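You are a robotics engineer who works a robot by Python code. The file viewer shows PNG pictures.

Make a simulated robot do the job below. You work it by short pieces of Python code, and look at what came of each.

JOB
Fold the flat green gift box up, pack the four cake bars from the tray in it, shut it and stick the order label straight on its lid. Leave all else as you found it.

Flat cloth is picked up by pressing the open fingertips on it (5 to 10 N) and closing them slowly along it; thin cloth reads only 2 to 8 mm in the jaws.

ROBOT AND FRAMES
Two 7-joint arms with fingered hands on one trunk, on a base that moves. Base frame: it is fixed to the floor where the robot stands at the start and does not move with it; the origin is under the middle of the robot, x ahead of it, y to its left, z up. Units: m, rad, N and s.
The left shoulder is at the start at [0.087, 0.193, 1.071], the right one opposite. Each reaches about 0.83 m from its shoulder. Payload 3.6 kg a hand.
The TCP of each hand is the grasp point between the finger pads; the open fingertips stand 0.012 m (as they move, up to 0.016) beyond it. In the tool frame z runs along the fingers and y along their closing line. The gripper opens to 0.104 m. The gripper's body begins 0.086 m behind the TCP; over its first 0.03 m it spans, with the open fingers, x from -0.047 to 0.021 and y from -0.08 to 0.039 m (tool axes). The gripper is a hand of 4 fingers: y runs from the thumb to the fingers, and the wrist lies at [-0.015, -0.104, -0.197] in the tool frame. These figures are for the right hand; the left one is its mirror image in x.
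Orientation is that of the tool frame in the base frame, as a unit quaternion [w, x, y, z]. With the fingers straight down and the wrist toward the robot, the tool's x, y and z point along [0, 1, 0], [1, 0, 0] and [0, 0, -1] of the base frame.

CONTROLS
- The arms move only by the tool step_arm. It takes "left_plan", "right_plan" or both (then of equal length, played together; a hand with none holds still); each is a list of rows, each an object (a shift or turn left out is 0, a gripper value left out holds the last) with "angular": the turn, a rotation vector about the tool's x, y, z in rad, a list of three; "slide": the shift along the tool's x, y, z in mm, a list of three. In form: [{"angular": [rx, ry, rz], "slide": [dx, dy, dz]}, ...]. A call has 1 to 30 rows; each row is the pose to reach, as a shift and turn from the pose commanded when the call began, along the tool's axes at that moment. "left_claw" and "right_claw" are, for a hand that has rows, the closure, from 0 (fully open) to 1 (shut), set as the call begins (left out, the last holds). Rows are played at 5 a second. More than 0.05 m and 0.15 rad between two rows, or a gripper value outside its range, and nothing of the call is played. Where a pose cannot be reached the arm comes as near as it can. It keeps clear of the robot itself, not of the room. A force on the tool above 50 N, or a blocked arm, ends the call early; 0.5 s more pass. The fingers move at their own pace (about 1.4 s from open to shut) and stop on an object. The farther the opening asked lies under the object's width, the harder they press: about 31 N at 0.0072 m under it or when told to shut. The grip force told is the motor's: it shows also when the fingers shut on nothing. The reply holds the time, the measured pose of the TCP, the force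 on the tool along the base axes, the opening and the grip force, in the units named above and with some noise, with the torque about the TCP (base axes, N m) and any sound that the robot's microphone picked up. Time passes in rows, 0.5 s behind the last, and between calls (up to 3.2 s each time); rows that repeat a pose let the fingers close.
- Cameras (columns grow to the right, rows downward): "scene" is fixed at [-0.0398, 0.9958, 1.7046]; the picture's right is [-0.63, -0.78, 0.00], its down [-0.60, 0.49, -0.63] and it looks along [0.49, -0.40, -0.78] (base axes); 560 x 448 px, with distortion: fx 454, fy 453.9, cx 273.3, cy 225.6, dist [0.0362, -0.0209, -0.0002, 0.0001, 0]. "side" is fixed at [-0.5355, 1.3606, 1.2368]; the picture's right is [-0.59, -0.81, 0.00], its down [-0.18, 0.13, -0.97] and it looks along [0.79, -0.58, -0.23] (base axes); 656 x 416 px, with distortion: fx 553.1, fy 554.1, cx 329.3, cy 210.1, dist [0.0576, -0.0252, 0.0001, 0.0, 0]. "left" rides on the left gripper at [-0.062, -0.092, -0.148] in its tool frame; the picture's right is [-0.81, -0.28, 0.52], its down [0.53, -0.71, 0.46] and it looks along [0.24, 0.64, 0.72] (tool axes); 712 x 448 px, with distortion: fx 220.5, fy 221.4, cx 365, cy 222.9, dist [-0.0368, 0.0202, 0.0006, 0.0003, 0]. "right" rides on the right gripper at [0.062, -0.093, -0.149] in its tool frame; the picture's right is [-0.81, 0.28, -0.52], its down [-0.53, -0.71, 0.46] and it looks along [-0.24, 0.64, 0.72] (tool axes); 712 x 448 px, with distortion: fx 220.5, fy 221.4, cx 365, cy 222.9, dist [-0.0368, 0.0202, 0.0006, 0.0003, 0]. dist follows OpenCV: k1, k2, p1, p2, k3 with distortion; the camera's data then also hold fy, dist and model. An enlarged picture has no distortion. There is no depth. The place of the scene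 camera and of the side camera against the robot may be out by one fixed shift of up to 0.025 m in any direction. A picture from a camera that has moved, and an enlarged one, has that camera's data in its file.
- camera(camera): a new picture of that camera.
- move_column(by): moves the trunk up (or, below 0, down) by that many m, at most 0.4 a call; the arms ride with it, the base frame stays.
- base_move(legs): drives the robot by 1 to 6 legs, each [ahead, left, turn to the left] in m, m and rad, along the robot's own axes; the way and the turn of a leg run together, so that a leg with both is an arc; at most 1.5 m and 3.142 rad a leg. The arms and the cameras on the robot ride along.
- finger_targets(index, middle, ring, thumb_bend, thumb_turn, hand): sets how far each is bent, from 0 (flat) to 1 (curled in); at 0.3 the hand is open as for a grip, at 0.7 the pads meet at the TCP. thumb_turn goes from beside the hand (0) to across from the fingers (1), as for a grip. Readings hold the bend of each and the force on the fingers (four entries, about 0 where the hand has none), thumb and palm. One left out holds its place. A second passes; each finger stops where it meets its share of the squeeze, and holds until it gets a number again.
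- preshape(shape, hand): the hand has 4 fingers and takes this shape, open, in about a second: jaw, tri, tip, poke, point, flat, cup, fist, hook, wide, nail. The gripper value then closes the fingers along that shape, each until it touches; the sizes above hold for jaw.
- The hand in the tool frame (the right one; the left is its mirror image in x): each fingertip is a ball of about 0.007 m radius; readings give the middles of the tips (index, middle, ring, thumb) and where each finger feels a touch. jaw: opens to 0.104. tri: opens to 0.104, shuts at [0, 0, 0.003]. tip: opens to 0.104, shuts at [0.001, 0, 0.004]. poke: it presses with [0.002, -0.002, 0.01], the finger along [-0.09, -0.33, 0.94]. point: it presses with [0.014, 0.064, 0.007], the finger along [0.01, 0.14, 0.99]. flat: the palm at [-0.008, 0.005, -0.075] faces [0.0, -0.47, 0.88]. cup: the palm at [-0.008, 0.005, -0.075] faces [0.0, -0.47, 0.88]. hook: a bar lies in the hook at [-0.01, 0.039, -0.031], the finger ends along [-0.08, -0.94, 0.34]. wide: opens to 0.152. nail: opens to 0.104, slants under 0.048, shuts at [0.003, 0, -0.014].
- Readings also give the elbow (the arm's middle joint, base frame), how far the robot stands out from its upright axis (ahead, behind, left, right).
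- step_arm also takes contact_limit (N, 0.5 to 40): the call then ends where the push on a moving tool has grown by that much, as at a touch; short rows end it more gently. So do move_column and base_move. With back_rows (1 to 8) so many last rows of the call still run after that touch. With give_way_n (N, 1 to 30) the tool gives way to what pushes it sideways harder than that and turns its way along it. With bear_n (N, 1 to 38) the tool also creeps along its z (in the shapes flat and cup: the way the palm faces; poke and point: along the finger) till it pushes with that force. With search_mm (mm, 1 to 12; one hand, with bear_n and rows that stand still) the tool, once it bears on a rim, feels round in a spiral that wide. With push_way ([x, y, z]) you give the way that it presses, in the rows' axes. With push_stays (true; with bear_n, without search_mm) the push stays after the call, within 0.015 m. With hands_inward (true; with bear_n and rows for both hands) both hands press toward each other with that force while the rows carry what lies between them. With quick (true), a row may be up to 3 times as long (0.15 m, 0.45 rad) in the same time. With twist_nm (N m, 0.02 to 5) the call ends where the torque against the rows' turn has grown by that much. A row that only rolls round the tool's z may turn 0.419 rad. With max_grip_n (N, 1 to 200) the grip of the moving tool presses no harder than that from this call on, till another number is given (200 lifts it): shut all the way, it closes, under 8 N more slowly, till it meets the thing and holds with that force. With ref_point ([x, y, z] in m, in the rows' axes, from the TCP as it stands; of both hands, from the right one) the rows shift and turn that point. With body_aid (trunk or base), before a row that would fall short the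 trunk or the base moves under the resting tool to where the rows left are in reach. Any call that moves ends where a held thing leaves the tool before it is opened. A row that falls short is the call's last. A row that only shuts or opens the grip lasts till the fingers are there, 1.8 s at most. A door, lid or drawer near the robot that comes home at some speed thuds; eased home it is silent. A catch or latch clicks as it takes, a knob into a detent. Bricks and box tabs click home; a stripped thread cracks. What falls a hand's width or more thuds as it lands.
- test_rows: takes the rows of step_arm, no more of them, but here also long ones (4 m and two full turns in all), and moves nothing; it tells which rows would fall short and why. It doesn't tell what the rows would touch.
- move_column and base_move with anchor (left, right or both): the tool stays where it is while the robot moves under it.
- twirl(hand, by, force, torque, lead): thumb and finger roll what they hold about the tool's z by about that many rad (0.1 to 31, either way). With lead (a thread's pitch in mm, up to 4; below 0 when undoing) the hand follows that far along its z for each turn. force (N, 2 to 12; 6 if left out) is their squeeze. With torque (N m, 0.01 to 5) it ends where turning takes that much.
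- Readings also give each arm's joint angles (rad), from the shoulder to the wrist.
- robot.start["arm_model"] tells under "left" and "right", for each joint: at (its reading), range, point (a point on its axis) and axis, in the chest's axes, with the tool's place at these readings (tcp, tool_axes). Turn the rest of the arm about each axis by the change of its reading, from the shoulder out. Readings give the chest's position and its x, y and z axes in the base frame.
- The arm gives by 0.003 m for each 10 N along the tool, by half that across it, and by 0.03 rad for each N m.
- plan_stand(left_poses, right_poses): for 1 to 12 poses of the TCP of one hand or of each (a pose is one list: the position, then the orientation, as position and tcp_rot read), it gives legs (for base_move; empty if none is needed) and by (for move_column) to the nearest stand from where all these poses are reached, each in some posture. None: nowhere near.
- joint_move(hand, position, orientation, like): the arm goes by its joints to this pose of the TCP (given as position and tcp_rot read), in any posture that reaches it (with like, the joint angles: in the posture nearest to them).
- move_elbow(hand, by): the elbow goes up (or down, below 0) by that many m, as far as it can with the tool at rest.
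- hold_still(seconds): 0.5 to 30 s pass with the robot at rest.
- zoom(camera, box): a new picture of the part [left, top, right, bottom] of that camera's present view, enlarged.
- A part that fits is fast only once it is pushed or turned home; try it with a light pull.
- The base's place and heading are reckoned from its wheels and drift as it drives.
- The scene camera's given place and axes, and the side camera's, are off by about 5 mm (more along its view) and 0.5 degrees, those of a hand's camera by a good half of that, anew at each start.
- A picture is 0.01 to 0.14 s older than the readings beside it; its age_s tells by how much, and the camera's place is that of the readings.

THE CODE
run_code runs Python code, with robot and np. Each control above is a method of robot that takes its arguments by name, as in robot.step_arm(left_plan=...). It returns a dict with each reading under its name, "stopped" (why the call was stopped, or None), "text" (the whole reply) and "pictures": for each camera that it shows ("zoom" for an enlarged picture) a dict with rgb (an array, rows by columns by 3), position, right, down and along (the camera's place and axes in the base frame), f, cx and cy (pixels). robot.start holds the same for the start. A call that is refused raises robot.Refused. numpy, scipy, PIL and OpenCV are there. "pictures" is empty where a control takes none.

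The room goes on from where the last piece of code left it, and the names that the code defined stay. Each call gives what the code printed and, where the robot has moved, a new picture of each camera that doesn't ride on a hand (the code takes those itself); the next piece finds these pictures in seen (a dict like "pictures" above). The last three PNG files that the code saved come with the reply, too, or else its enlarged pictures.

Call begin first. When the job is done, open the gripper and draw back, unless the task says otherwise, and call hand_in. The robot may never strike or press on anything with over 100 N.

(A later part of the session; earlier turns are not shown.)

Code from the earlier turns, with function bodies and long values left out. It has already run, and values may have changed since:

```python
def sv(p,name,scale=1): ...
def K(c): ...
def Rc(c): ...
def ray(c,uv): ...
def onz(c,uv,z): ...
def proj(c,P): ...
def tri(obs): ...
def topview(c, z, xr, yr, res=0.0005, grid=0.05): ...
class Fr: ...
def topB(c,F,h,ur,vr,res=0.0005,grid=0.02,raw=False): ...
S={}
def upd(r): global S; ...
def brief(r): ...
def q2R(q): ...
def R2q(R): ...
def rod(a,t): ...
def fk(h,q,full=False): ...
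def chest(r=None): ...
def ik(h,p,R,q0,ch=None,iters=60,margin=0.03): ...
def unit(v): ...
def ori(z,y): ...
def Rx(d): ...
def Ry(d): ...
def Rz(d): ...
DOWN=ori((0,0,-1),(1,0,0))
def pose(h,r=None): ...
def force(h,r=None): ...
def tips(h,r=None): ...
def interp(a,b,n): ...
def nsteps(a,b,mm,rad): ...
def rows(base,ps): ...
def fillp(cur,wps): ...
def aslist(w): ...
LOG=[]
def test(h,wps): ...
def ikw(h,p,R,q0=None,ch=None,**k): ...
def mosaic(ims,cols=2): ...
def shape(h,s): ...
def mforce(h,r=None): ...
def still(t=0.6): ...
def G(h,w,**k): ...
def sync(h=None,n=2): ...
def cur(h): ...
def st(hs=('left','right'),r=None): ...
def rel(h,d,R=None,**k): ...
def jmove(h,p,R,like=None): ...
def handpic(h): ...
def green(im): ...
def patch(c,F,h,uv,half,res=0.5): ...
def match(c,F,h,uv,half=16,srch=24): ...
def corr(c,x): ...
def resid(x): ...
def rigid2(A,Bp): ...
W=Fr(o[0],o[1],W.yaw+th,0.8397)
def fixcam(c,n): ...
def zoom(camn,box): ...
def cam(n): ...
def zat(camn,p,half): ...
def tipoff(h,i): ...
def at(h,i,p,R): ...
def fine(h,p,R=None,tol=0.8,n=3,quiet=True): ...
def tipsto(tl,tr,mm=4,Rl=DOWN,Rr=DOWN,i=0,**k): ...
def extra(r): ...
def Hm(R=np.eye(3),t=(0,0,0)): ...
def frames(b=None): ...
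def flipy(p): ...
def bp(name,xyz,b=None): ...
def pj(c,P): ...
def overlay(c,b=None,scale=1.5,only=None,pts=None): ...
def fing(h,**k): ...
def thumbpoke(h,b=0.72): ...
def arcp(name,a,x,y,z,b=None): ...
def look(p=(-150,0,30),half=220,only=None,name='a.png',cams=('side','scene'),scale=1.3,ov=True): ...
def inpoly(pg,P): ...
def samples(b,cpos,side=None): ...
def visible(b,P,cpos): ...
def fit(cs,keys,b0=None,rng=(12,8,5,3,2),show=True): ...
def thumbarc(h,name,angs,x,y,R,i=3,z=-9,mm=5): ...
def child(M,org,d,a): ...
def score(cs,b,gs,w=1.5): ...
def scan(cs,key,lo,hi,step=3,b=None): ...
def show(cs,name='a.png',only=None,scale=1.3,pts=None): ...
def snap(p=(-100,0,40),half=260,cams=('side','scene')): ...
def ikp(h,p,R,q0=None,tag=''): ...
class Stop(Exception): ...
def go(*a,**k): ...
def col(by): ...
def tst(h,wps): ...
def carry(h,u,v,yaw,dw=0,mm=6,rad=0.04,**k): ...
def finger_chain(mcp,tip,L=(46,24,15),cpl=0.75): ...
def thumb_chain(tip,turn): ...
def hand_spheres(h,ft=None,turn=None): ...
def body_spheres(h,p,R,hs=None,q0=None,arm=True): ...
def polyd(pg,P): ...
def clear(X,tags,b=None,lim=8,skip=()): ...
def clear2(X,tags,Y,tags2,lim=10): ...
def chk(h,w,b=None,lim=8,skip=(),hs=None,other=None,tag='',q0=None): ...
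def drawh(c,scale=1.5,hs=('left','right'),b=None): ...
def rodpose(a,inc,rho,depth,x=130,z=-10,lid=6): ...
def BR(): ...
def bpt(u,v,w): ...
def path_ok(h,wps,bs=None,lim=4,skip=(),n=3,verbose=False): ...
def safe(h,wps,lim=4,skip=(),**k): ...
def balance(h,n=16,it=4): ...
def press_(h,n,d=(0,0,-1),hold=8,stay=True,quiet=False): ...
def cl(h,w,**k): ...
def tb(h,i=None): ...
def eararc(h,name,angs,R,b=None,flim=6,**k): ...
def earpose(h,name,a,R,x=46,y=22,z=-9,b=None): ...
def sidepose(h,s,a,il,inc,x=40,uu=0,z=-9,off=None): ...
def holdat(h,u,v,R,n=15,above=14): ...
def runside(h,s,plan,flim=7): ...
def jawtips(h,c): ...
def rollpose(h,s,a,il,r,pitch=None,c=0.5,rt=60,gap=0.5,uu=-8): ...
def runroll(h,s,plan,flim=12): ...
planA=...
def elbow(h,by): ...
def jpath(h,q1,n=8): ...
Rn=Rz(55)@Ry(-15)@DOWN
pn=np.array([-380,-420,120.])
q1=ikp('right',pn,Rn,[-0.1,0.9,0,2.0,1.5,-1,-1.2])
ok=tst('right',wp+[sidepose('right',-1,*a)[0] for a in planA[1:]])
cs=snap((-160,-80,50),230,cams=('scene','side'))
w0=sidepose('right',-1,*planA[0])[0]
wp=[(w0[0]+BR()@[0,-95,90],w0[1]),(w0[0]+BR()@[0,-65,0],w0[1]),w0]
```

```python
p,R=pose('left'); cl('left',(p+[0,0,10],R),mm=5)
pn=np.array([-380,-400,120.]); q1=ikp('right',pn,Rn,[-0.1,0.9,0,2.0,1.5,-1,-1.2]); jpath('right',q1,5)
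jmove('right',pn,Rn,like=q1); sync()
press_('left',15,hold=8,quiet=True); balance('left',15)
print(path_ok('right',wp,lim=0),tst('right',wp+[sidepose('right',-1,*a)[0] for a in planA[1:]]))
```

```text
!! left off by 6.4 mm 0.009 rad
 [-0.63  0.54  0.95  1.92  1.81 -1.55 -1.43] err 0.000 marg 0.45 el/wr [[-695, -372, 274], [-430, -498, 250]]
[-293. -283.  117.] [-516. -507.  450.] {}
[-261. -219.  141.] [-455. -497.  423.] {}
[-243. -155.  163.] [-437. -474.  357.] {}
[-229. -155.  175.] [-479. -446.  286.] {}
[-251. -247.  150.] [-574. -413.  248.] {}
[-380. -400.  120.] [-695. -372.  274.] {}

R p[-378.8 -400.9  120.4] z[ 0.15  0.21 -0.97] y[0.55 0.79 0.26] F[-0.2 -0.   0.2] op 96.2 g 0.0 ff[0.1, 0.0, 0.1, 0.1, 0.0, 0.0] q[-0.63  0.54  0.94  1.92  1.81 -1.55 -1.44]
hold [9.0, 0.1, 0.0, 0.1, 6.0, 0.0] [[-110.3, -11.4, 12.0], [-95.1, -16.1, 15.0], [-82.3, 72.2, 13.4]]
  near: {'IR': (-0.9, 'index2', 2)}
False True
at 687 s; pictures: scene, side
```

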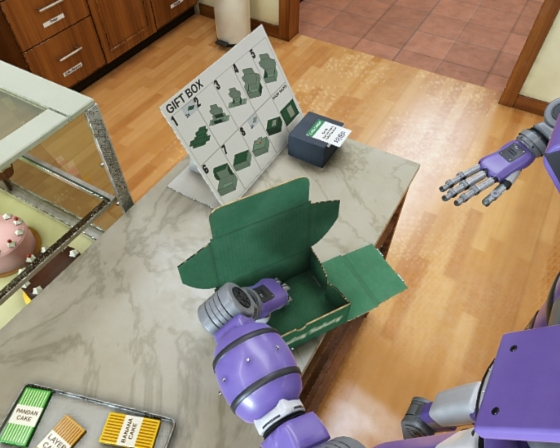

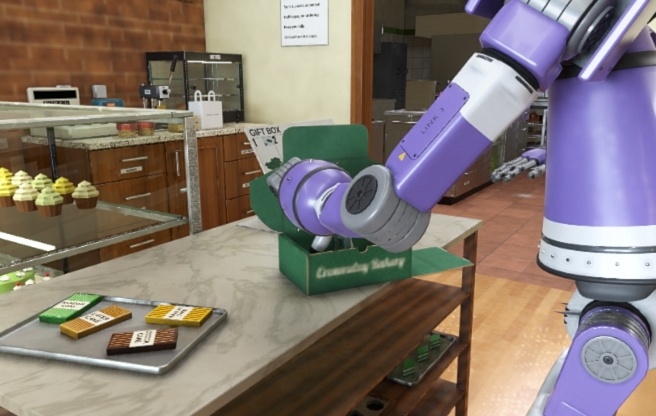

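```python
cs=snap((-160,-80,50),230,cams=('scene','side')); BX=fit(cs,'u v yaw B F BR FR',rng=(8,5,3))
w0=sidepose('right',-1,*planA[0])[0]
wp=[(w0[0]+BR()@[0,-95,90],w0[1]),(w0[0]+BR()@[0,-65,0],w0[1])]
go(R=wp,mm=15,hold=1,quiet=True); fine('right',*wp[-1]); go(R=w0,mm=10,quiet=True); print(tb('right').tolist())
runside('right',-1,planA[1:8])
cs=snap((-170,-80,80),220,cams=('scene','right')); b=dict(BX,SR=88,IR=25); b=fit(cs,'B F SR IR',b,rng=(15,12,8,5,3)); M=mosaic([overlay(c,b,scale=1.1) for c in cs]); sv(M,'a.png')
```

```text
fit u=-118.1(0.2) v=1.8(0.3) yaw=-31.6(0.1) B=87.5(0.1) F=90.7(0.3) BR=95.0(0.3) FR=98.9(0.6) n [196, 111] med 0.33
[[-47.7, -245.3, -23.3], [-24.1, -232.9, -24.3], [-1.8, -242.7, -23.3], [-75.4, -291.2, -19.3]]
(8, 12) [ -26.6 -239.9   17.7] [-0.  -0.6 -0.2] [0.1, 0.3, 0.1, 0.0, 0.1, 0.0] 6.8 6.6 
(20, 16) [ -24.6 -230.3   47.7] [-0.3 -0.6 -0.9] [0.1, 1.1, 0.0, 0.0, 0.1, 0.1] 7.6 7.4 
(35, 18) [ -20.9 -216.7   77.3] [-0.8 -1.2 -0.9] [0.0, 1.1, 0.1, 0.0, 0.0, 0.0] 4.4 11.4 
(50, 18) [ -11.2 -191.3  106.3] [-0.6 -0.1  0. ] [0.0, 0.9, 0.1, 0.0, 0.0, 0.0] 9.2 6.1 
(65, 18) [  -5.6 -163.9  115.8] [-0.6 -1.1  0.3] [0.0, 0.9, 0.0, 0.0, 0.1, 0.0] 8.5 7.2 
(80, 18) [  -4.  -132.2  132.4] [-1.6 -0.7 -0.2] [0.0, 0.7, 0.0, 0.0, 0.0, 0.1] 6.5 9.8 
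(89, 25) [  -3.8 -106.2  130.1] [ 0.2 -0.7  0.7] [0.0, 1.1, 0.0, 0.0, 0.1, 0.0] 6.7 9.1 
fit B=87.8(0.0) F=91.0(0.2) SR=95.4(0.5) IR=23.0(1.2) n [134, 154] med 0.51
at 707 s; pictures: scene, side, a.png
```

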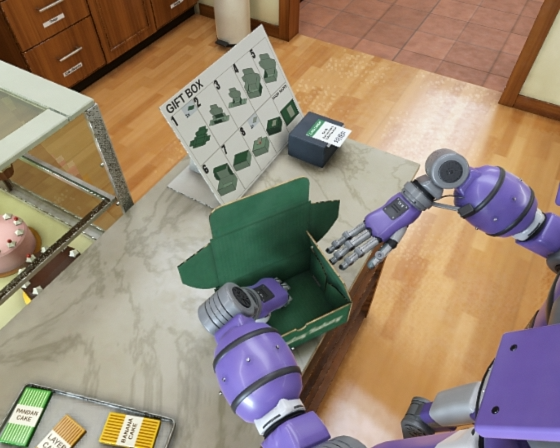

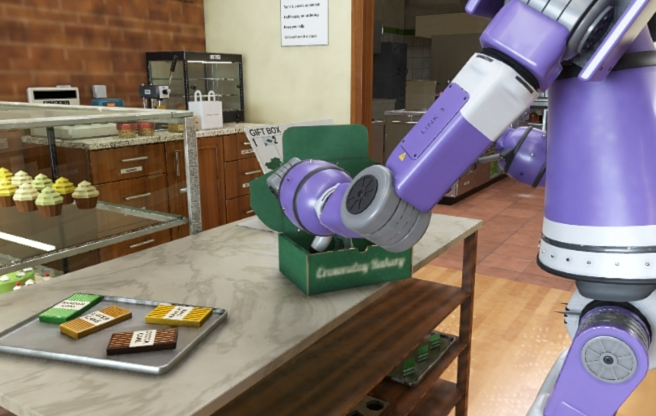

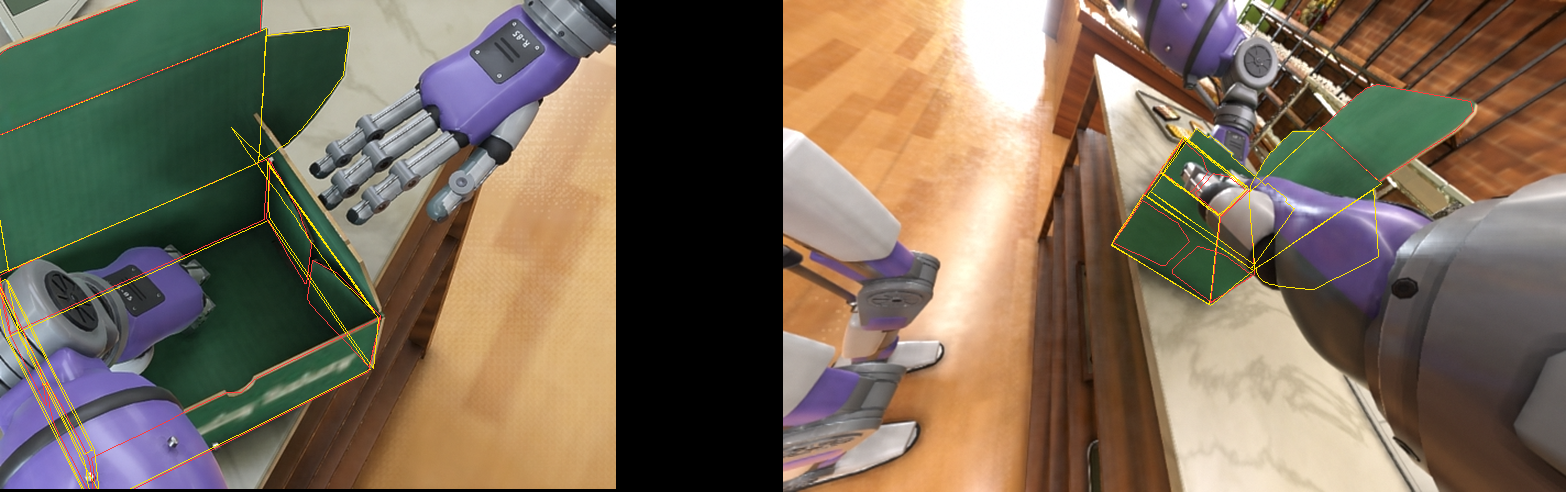

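```python
runside('right',-1,planA[8:],flim=8)
runside('right',-1,[(90,75,48,48,-3,-9),(85,50,42,46,-3,-9),(70,40,36,44,-3,-10),(52,36,32,44,-3,-14)],flim=8)
p,R=pose('right'); cl('right',(p+BR()@[0,-60,25],R),mm=10)
cs=snap((-180,-100,80),220,cams=('scene','right')); b=dict(BX,SR=62,IR=55); b=scan(cs,'SR',45,85,2,b); b=scan(cs,'IR',20,80,3,b); b=fit(cs,'u v yaw SR IR',b,rng=(12,8,5,3)); M=mosaic([overlay(c,b,scale=1.1) for c in cs]); sv(M,'a.png')
BX.update(SR=b['SR'],IR=b['IR'])
shape('right','jaw'); go(R=(None,None),rc=0.5,hold=5,quiet=True); print(S['right_fingertips']); st('right')
planB=[dict(a=b['SR'],il=b['IR'],r=45,pitch=-40),dict(a=80,il=62,r=45,pitch=-38),dict(a=90,il=72,r=46,pitch=-30),dict(a=90,il=90,r=48,rt=66),dict(a=90,il=110,r=50,rt=62),dict(a=90,il=128,r=52,rt=52),dict(a=90,il=145,r=55,rt=40),dict(a=90,il=158,r=58,rt=30)]
q=None
for a in planB:
    w,c,bb,pit=rollpose('right',-1,**a); q=chk('right',w,bb,lim=6,hs=hand_spheres('right',jawtips('right',c),1),tag=f"{a['a']:.0f} {a['il']:.0f} c{c:.2f} p{pit:.0f}",q0=q)
print(tst('right',[rollpose('right',-1,**a)[0] for a in planB]))
```

```text
(90, 45) [ -2.  -90.1 126.3] [-0.  -0.4  2.5] [0.0, 2.2, 0.0, 0.0, 0.1, 0.0] 9.7 6.4 
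(90, 65) [ -3.7 -68.8 122.3] [-0.9 -2.7  0.6] [0.0, 1.8, 0.0, 0.1, 0.0, 0.0] 7.8 7.2 
(90, 85) [ -2.8 -59.2 101.1] [0.3 0.4 2.4] [0.0, 2.1, 0.0, 0.0, 0.0, 0.0] 7.1 7.9 
(90, 100) [ -2.1 -60.   89.3] [0.4 0.1 1.2] [0.0, 1.9, 0.0, 0.1, 0.0, 0.1] 7.0 8.1 
(90, 75) [ -4.1 -68.1 110.3] [-0.2 -0.7  0.6] [0.0, 0.7, 0.0, 0.0, 0.0, 0.0] 7.2 7.6 
(85, 50) [ -2.9 -93.2 125.6] [ 0.7 -0.2 -0.4] [0.0, 0.2, 0.1, 0.0, 0.0, 0.0] 9.6 5.2 
(70, 40) [  -3.3 -135.8  127.3] [-0.2  0.4 -0.4] [0.0, 0.1, 0.1, 0.0, 0.1, 0.0] 7.2 7.5 
(52, 36) [  -2.2 -183.   116.9] [0.1 0.9 0. ] [0.0, 0.1, 0.0, 0.0, 0.1, 0.0] 6.1 8.5 
fit u=-117.6(0.2) v=2.2(0.2) yaw=-31.8(0.1) SR=66.5(0.4) IR=57.9(0.7) n [147, 154] med 0.45
[[0.006, 0.0327, 0.0033], [-0.011, 0.0329, 0.0043], [-0.0272, 0.0338, 0.0001], [-0.0001, -0.0344, 0.003]]
R p[-310.6 -283.8  102.5] z[ 0.08  0.15 -0.99] y[0.52 0.84 0.17] F[-0.  -0.1  0.1] op 51.6 g 0.1 ff[0.1, 0.1, 0.0, 0.0, 0.0, 0.1] q[-0.43  0.51  0.56  2.2   1.45 -1.42 -1.08]
66 58 c0.50 p-40 r [-206. -126.  106.]  {'IR': (-0.3, 'middle3')}
80 62 c0.50 p-38 r [-190.  -99.  104.]  {'IR': (-0.3, 'middle3')}
90 72 c0.50 p-30 r [-177.  -78.   97.]  {'SR': (3.2, 'thumb3'), 'PR': (4.8, 'thumb3'), 'IR': (-0.3, 'middle3')}
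90 90 c0.47 p-23 r [-174.  -74.   86.]  {'SR': (1.1, 'thumb3'), 'IR': (-0.3, 'middle3')}
90 110 c0.49 p-11 r [-173.  -72.   75.]  {'SR': (0.8, 'thumb3'), 'IR': (-0.3, 'middle3')}
90 128 c0.52 p-5 r [-173.  -73.   61.]  {'SR': (0.6, 'thumb3'), 'IR': (-0.2, 'middle3')}
90 145 c0.59 p-2 r [-175.  -76.   47.]  {'SR': (0.5, 'thumb3'), 'IR': (-0.2, 'middle3')}
90 158 c0.67 p-0 r [-177.  -79.   37.]  {'SR': (0.5, 'thumb3'), 'IR': (-0.1, 'middle3')}
True
at 723 s; pictures: scene, side, a.png
```

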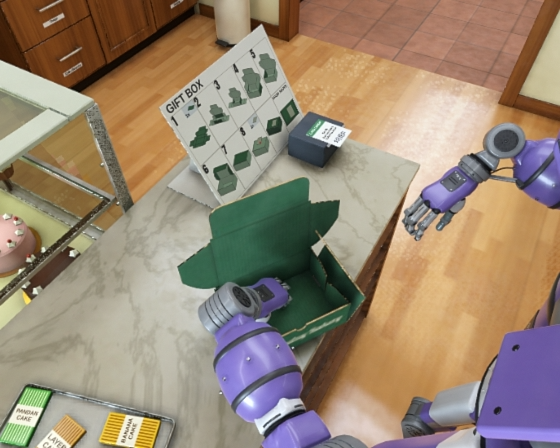

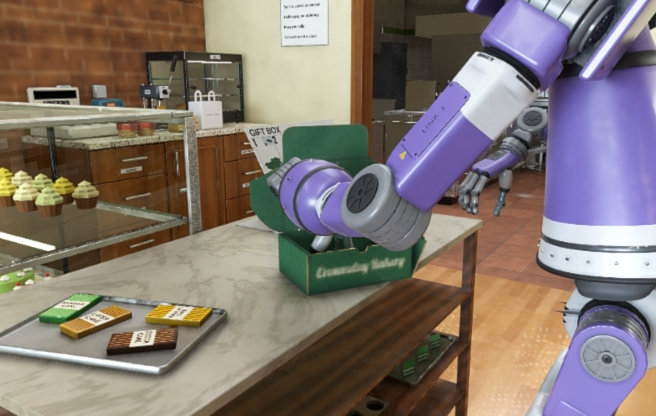

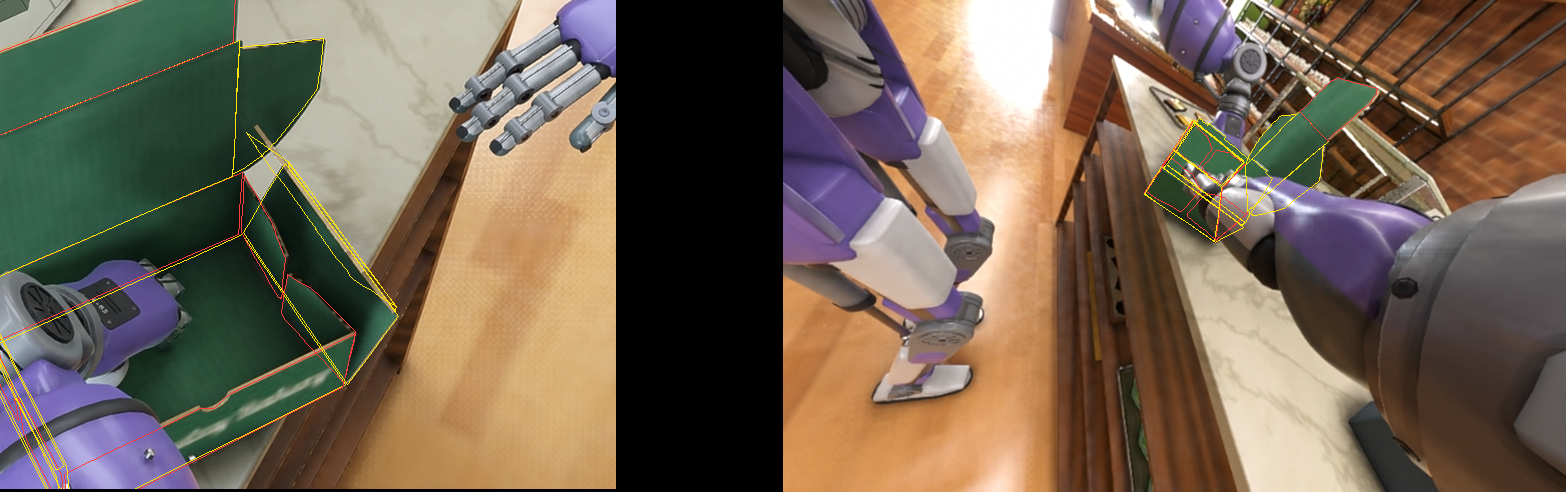

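```python
planB[0]=dict(a=66,il=48,r=45,pitch=-40)
w0=rollpose('right',-1,**planB[0])[0]
safe('right',[(w0[0]+BR()@[0,-45,20],w0[1]),(w0[0]+BR()@[0,-14,8],w0[1])],mm=12,rad=0.08,lim=3,quiet=True)
runroll('right',-1,[dict(a,gap=1.2) for a in planB],flim=8)
cs=snap((-175,-80,50),130,cams=('scene','right')); show(cs,only=[],scale=1.1)
```

```text
66 48 mid [   4.  -135.3  125.6] th [  -6.4 -187.6   83.1] [-0.2 -0.7  0.6] [0.1, 0.0, 0.1, 0.0, 0.0, 0.1] 8.0 7.0
80 62 mid [  2.4 -94.3 121.6] th [  -8.5 -148.    81. ] [0.6 0.3 0. ] [0.3, 0.0, 0.1, 0.0, 0.0, 0.0] 7.2 7.8
90 72 mid [  4.6 -66.3 110.4] th [  -6.6 -126.2   77.3] [ 0.1 -0.   0.2] [0.1, 0.9, 0.0, 0.1, 0.1, 0.0] 8.7 7.4
90 90 mid [  2.4 -59.5  95.7] th [  -9.1 -126.    68.6] [0.2 0.3 1.5] [0.0, 1.7, 0.0, 0.0, 0.0, 0.1] 7.2 8.5
90 110 mid [  3.2 -56.8  77.1] th [  -7.6 -125.1   65.4] [ 0.3 -0.1  0.9] [0.1, 1.2, 0.1, 0.0, 0.0, 0.1] 8.3 6.7
90 128 mid [  3.6 -60.3  59.4] th [  -7.2 -126.3   54.4] [1.3 0.4 2.9] [0.3, 1.6, 0.1, 0.0, 0.1, 0.0] 7.1 8.1
90 145 mid [  3.2 -67.7  44.5] th [  -8.3 -125.7   42.7] [0.5 1.4 2.3] [1.5, 1.0, 0.0, 0.0, 0.1, 0.0] 8.3 7.0
90 158 mid [  1.3 -77.5  34. ] th [ -10.  -120.7   36.1] [-0.2  0.6  2.4] [1.3, 0.1, 0.3, 0.0, 0.6, 0.0] 7.2 8.7
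at 741 s; pictures: scene, side, a.png
```

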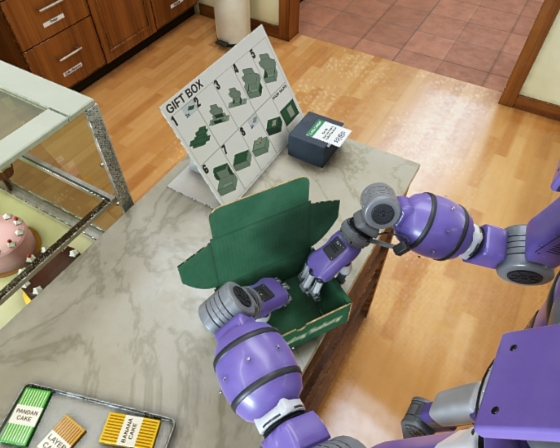

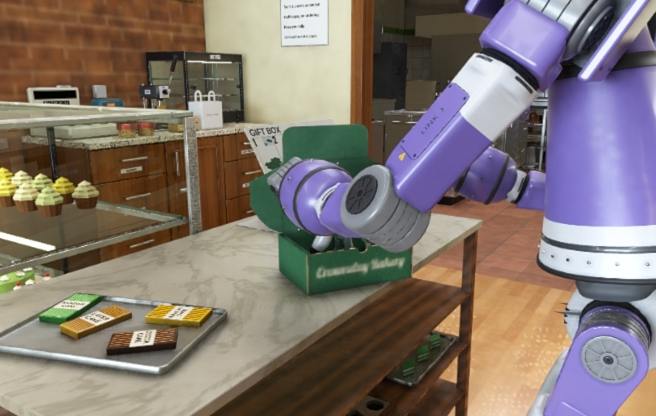

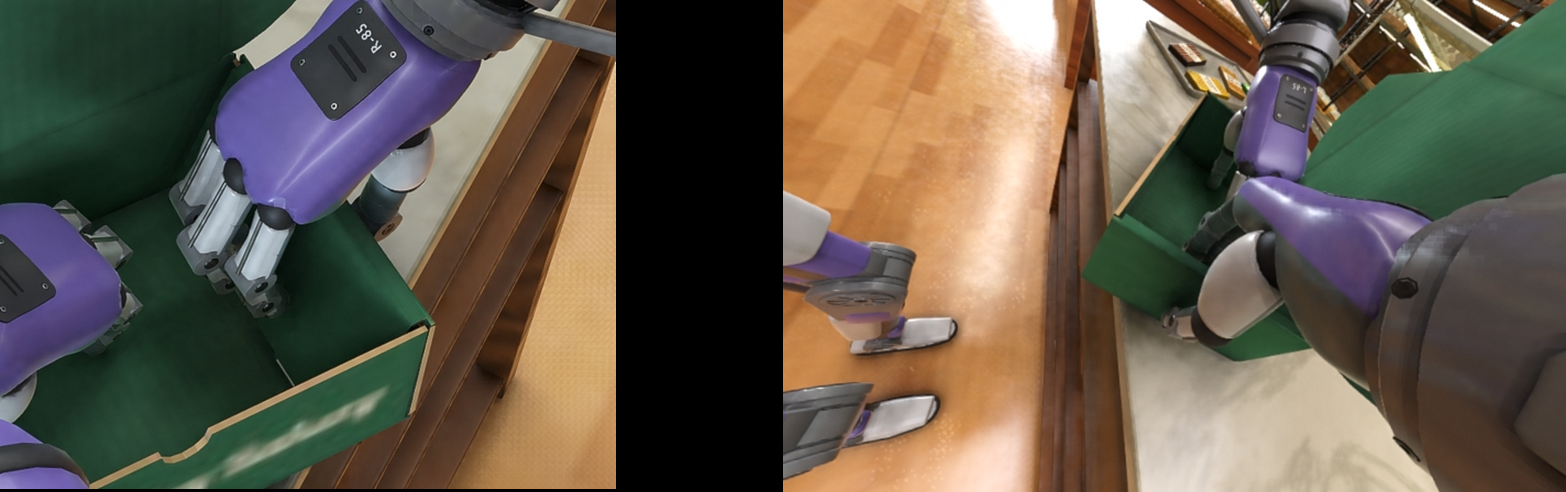

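```python
RJ=BR()@Rz(90)@Ry(4)@DOWN
cl('right',(bpt(-8,-101,22),RJ),mm=3,rad=0.03,c=0.68); print(tb('right').tolist(),S['right_finger forces'],mforce('right').round(1))
press_('left',4,hold=5,quiet=True)
def squeeze(h,s,gs):
    for g in gs:
        G(h,(None,None),c=1,hold=5,max_grip_n=g,quiet=True); f=mforce(h)@BR()
        print(g,tb(h,1),tb(h,3),S[h+'_finger forces'],f.round(1),S[h+'_opening'])
        p,R=cur(h); G(h,(p+BR()@[0,np.clip(f[1]*0.7,-3,3),0],R),hold=3,quiet=True); print('   ',tb(h,1),tb(h,3),(mforce(h)@BR()).round(1),S[h+'_opening'])
        if S[h+'_opening']<0.0145 or any('click' in t for t in LOG[-2:]): break
squeeze('right',-1,(10,15,19,23,27,31))
sv(zat('scene',bpt(-20,-100,20),90),'a.png',1.4)
```

```text
[[-13.9, -75.7, 15.8], [2.6, -76.4, 14.2], [18.7, -75.3, 18.9], [-8.7, -124.2, 18.1]] [1.0, 1.5, 0.1, 0.0, 0.1, 0.1] [1.3 1.6 1.2]
10 [  3.8 -78.8  15.7] [  -8.  -119.    18.6] [4.2, 1.6, 1.0, 0.1, 8.7, 0.0] [-0.1 -0.5  0.5] 0.0264
    [  3.7 -78.8  15.7] [  -8.4 -119.    19. ] [ 0.  -1.4  0.5] 0.0264
15 [  2.6 -79.4  16. ] [  -7.5 -116.6   18.3] [6.3, 2.8, 1.1, 0.0, 12.2, 0.0] [ 0.1 -1.4 -0. ] 0.0252
    [  2.3 -84.3  15.6] [  -9.1 -117.    19.7] [ 0.7 -0.3 -0.4] 0.0237
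19 [  1.4 -87.5  16.6] [  -8.5 -114.2   19.6] [6.6, 3.2, 1.4, 0.1, 13.4, 0.0] [-0.3 -0.8 -2.1] 0.0203
    [  2.2 -88.6  15.9] [  -7.9 -114.5   19.9] [-0.9 -2.1 -2.1] 0.0195
23 [  3.2 -91.9  15.7] [  -8.3 -111.1   18.8] [10.0, 4.6, 1.7, 0.1, 16.6, 0.0] [-0.4 -1.6 -2.3] 0.0112
    [  4.2 -93.   16.1] [  -7.4 -112.2   19.2] [0.2 0.2 0. ] 0.011
at 757 s; pictures: scene, side, a.png
```

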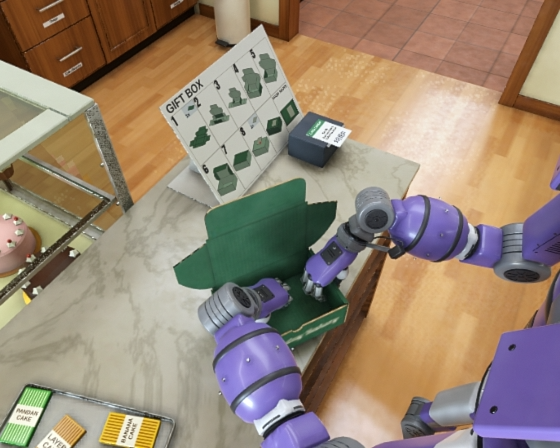

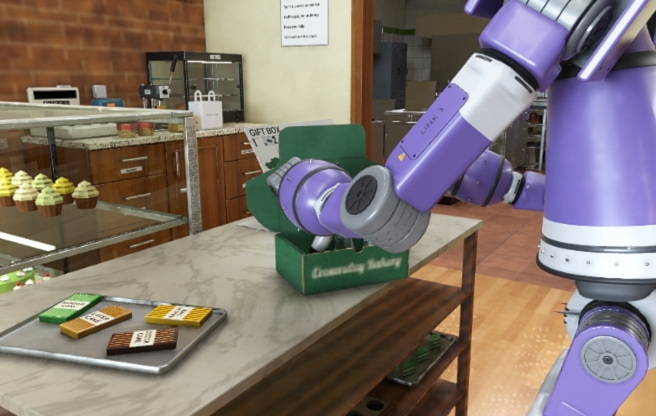

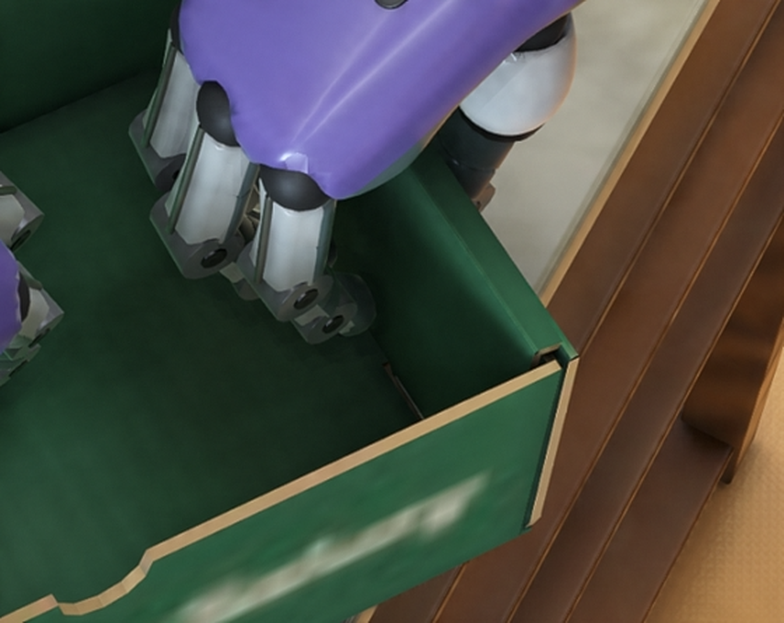

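```python
go(R=(None,None),rc=0.8,hold=5,quiet=True); print(tb('right').tolist(),S['right_finger forces'])
go(R=(None,None),rc=0.66,hold=4,quiet=True); print(tb('right').tolist(),S['right_finger forces'])
p,R=cur('right'); go(R=[(p+[0,0,75],R),(p+BR()@[-25,-60,120],R)],mm=12,quiet=True)
p,R=pose('left'); cl('left',(p+[0,0,14],R),mm=6); p,R=cur('left')
go(L=[(p+[0,0,80],R),(p+BR()@[-40,60,130],R),((-100,260,170),Rz(-70)@DOWN)],mm=15,quiet=True)
BX.update(SR=90,IR=180,FR=90,BR=90)
cs=snap((-110,0,100),260,cams=('scene','side','left','right')); BX=fit(cs,'u v yaw B F Lid',rng=(12,8,5,3))
M=mosaic([overlay(cs[0],only=[],scale=1.2),overlay(zat('scene',bpt(0,-104,10),80),only=[],scale=1.2),overlay(zat('left',bpt(0,-104,10),90),only=[],scale=1.1),overlay(zat('right',bpt(0,104,10),90),only=[],scale=1.1)]); sv(M,'a.png')
```

```text
>> heard: click, click
[[-13.2, -88.4, 18.8], [3.4, -88.6, 17.8], [21.7, -86.7, 21.6], [-5.8, -122.7, 21.4]] [0.0, 0.1, 0.0, 0.0, 0.1, 0.0]
[[-13.7, -80.3, 17.6], [3.9, -80.5, 17.9], [20.9, -80.1, 20.3], [-7.1, -131.0, 20.8]] [0.1, 0.0, 0.0, 0.1, 0.0, 0.0]
fit u=-111.6(0.2) v=6.9(0.2) yaw=-32.6(0.0) B=87.8(0.3) F=88.4(0.2) Lid=0.3(0.3) n [210, 98, 191, 129] med 0.77
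at 771 s; pictures: scene, side, a.png
```

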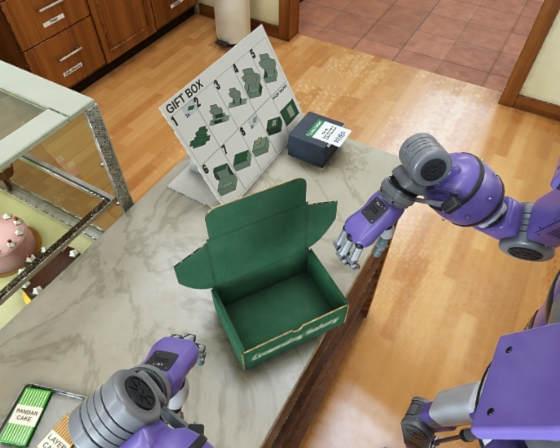

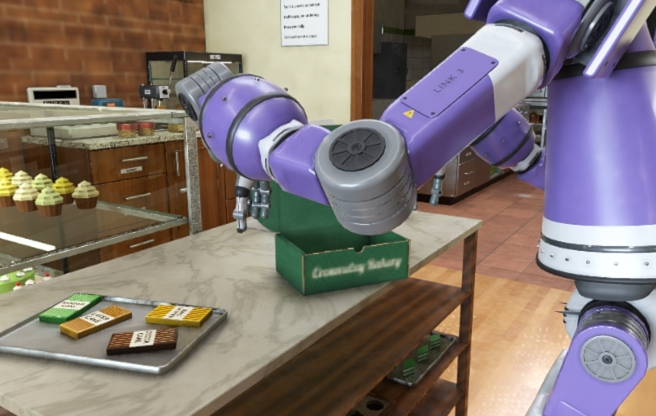

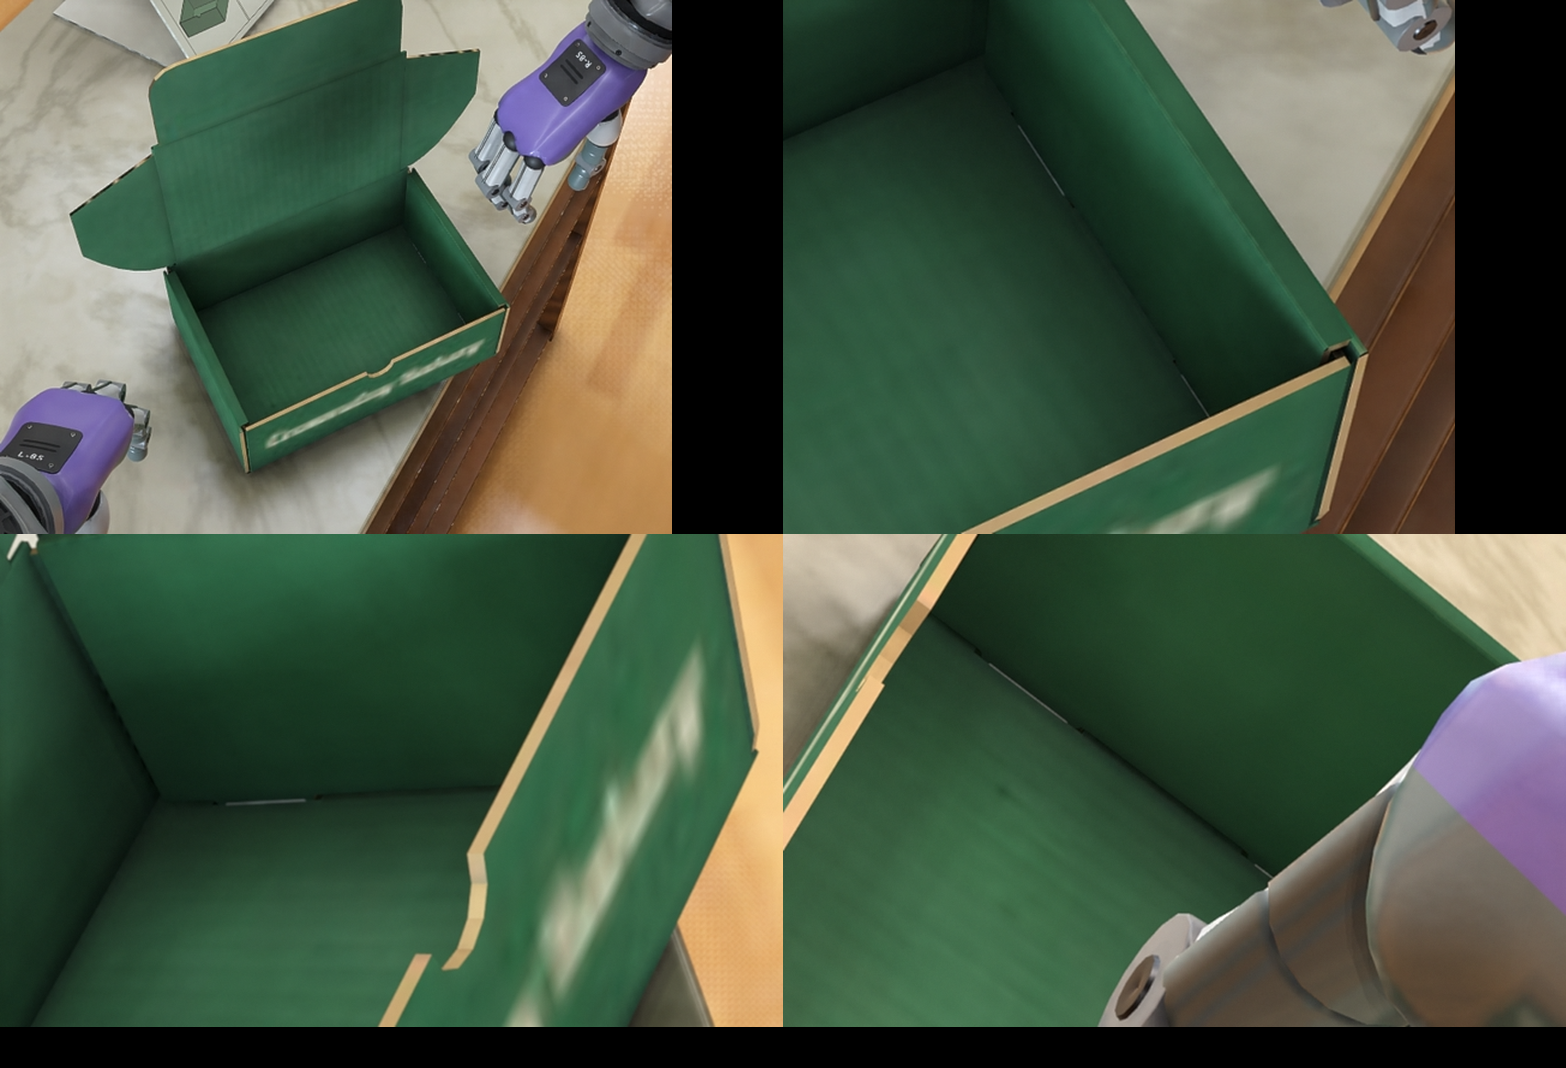

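```python
RJ=BR()@Rz(90)@DOWN; pw=bpt(-10,-110,62)
safe('right',[(pw+[0,0,70],RJ),(pw+[0,0,35],RJ)],mm=15,quiet=True,c=0.6,hold=1); fine('right',pw+[0,0,35],RJ)
go(R=(pw,RJ),mm=8,quiet=True,hold=1); fine('right',pw,RJ)
go(R=(None,None),rc=1,hold=5,max_grip_n=18)
carry('right',-35,50,0)
go(R=(None,None),rc=0.6,hold=4,quiet=True); rel('right',(0,0,45),mm=10,quiet=True)
p,R=cur('right'); go(R=[(p+[-30,-60,60],R),((-80,-260,220),Rz(60)@DOWN)],quiet=True)
go(L=((-60,330,230),Rz(-20)@DOWN),quiet=True)
cs=snap((-30,50,100),260,cams=('scene','side','right')); BX=scan(cs,'yaw',-12,12,1); BX=fit(cs,'u v yaw B F Lid',rng=(20,12,8,5,3)); show(cs[:2],scale=1.0)
```

```text
R p[-180.1  -81.5   61.6] z[ 0. -0. -1.] y[ 0.54  0.84 -0.  ] F[0.1 0.1 0.1] op 6.5 g 18.9 ff[10.1, 3.9, 1.7, 0.1, 15.5, 0.0] q[ 0.21  0.3  -0.29  2.04  0.67 -1.44 -0.54]
R p[-44.8 -61.6  61. ] z[-0. -0. -1.] y[ 0.  1. -0.] F[-0.  -0.4 -1.1] op 5.3 g 17.9 ff[11.2, 4.0, 1.1, 0.0, 16.3, 0.1] q[ 0.84  0.2  -0.47  1.14  1.05 -1.5  -1.23]
fit u=-27.6(0.3) v=43.9(0.2) yaw=-4.5(0.0) B=86.7(0.3) F=90.4(0.3) Lid=1.0(0.4) n [221, 130, 159] med 0.62
at 793 s; pictures: scene, side, a.png
```

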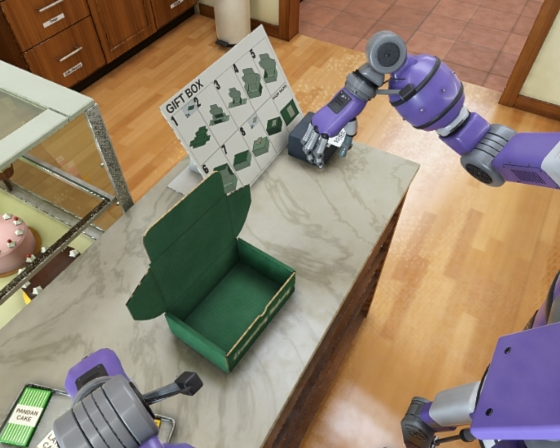

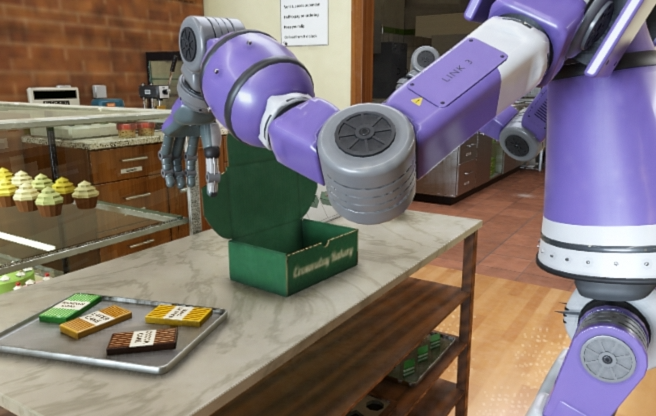

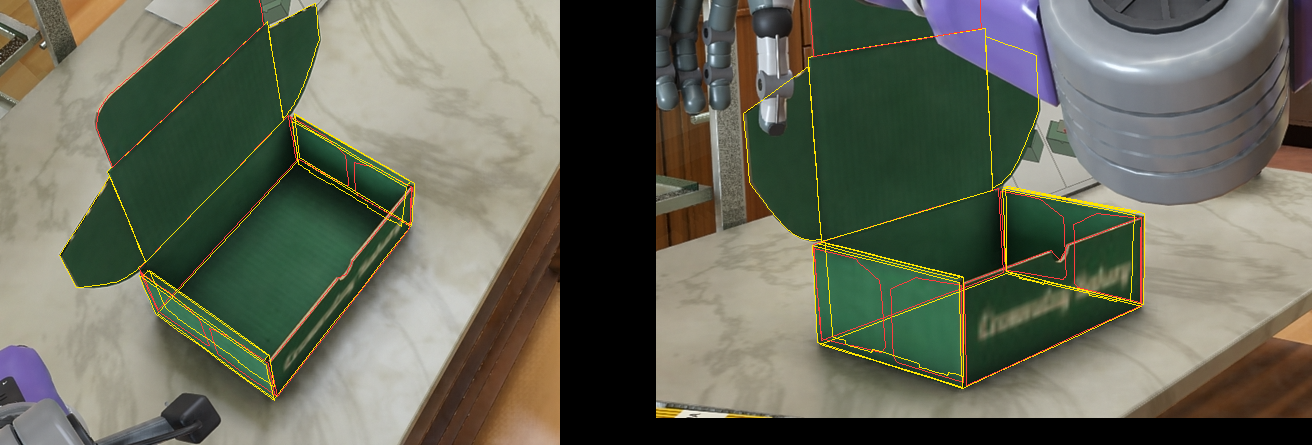

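```python
shape('left','fist')
safe('left',[((-20,520,280),Rz(10)@DOWN)],quiet=True)
rel('right',(0,0,60),quiet=True)
col(-0.13); st()
still(0.6)
zl=zat('left',(60,420,15),210); zsd=zat('side',(50,420,15),200); zsc=zoom('scene',[0,350,200,447])
sv(topB(zl,W,0.017,(-0.15,0.26),(0.25,0.6),0.0004),'a.png')
sv(mosaic([topB(zsd,W,0.017,(-0.15,0.26),(0.25,0.6),0.0006,grid=0.05),topB(zsc,W,0.017,(-0.15,0.26),(0.25,0.6),0.0006,grid=0.05)]),'b.png')
sv(zsd,'c.png',2)
```

```text
chest [-479.   -2.  334.] travel [-0.398, 0.138]
L p[-20.  520.5 150.9] z[ 0.    0.01 -1.  ] y[0.98 0.18 0.  ] F[0.1 0.  0.1] op 96.1 g 0.1 ff[0.0, 0.0, 0.0, 0.0, 0.0, 0.0] q[ 0.87  1.14  0.14  1.57  1.04 -1.44  0.11]
R p[ -80.7 -260.8  148.8] z[-0.   -0.01 -1.  ] y[ 0.51  0.86 -0.01] F[-0.3 -0.  -0.2] op 41.3 g 0.1 ff[0.0, 0.0, 0.0, 0.0, 0.0, 0.0] q[ 1.07  0.96 -0.15  1.97  1.53 -1.63 -0.43]
at 801 s; pictures: scene, side, a.png, b.png, c.png
```

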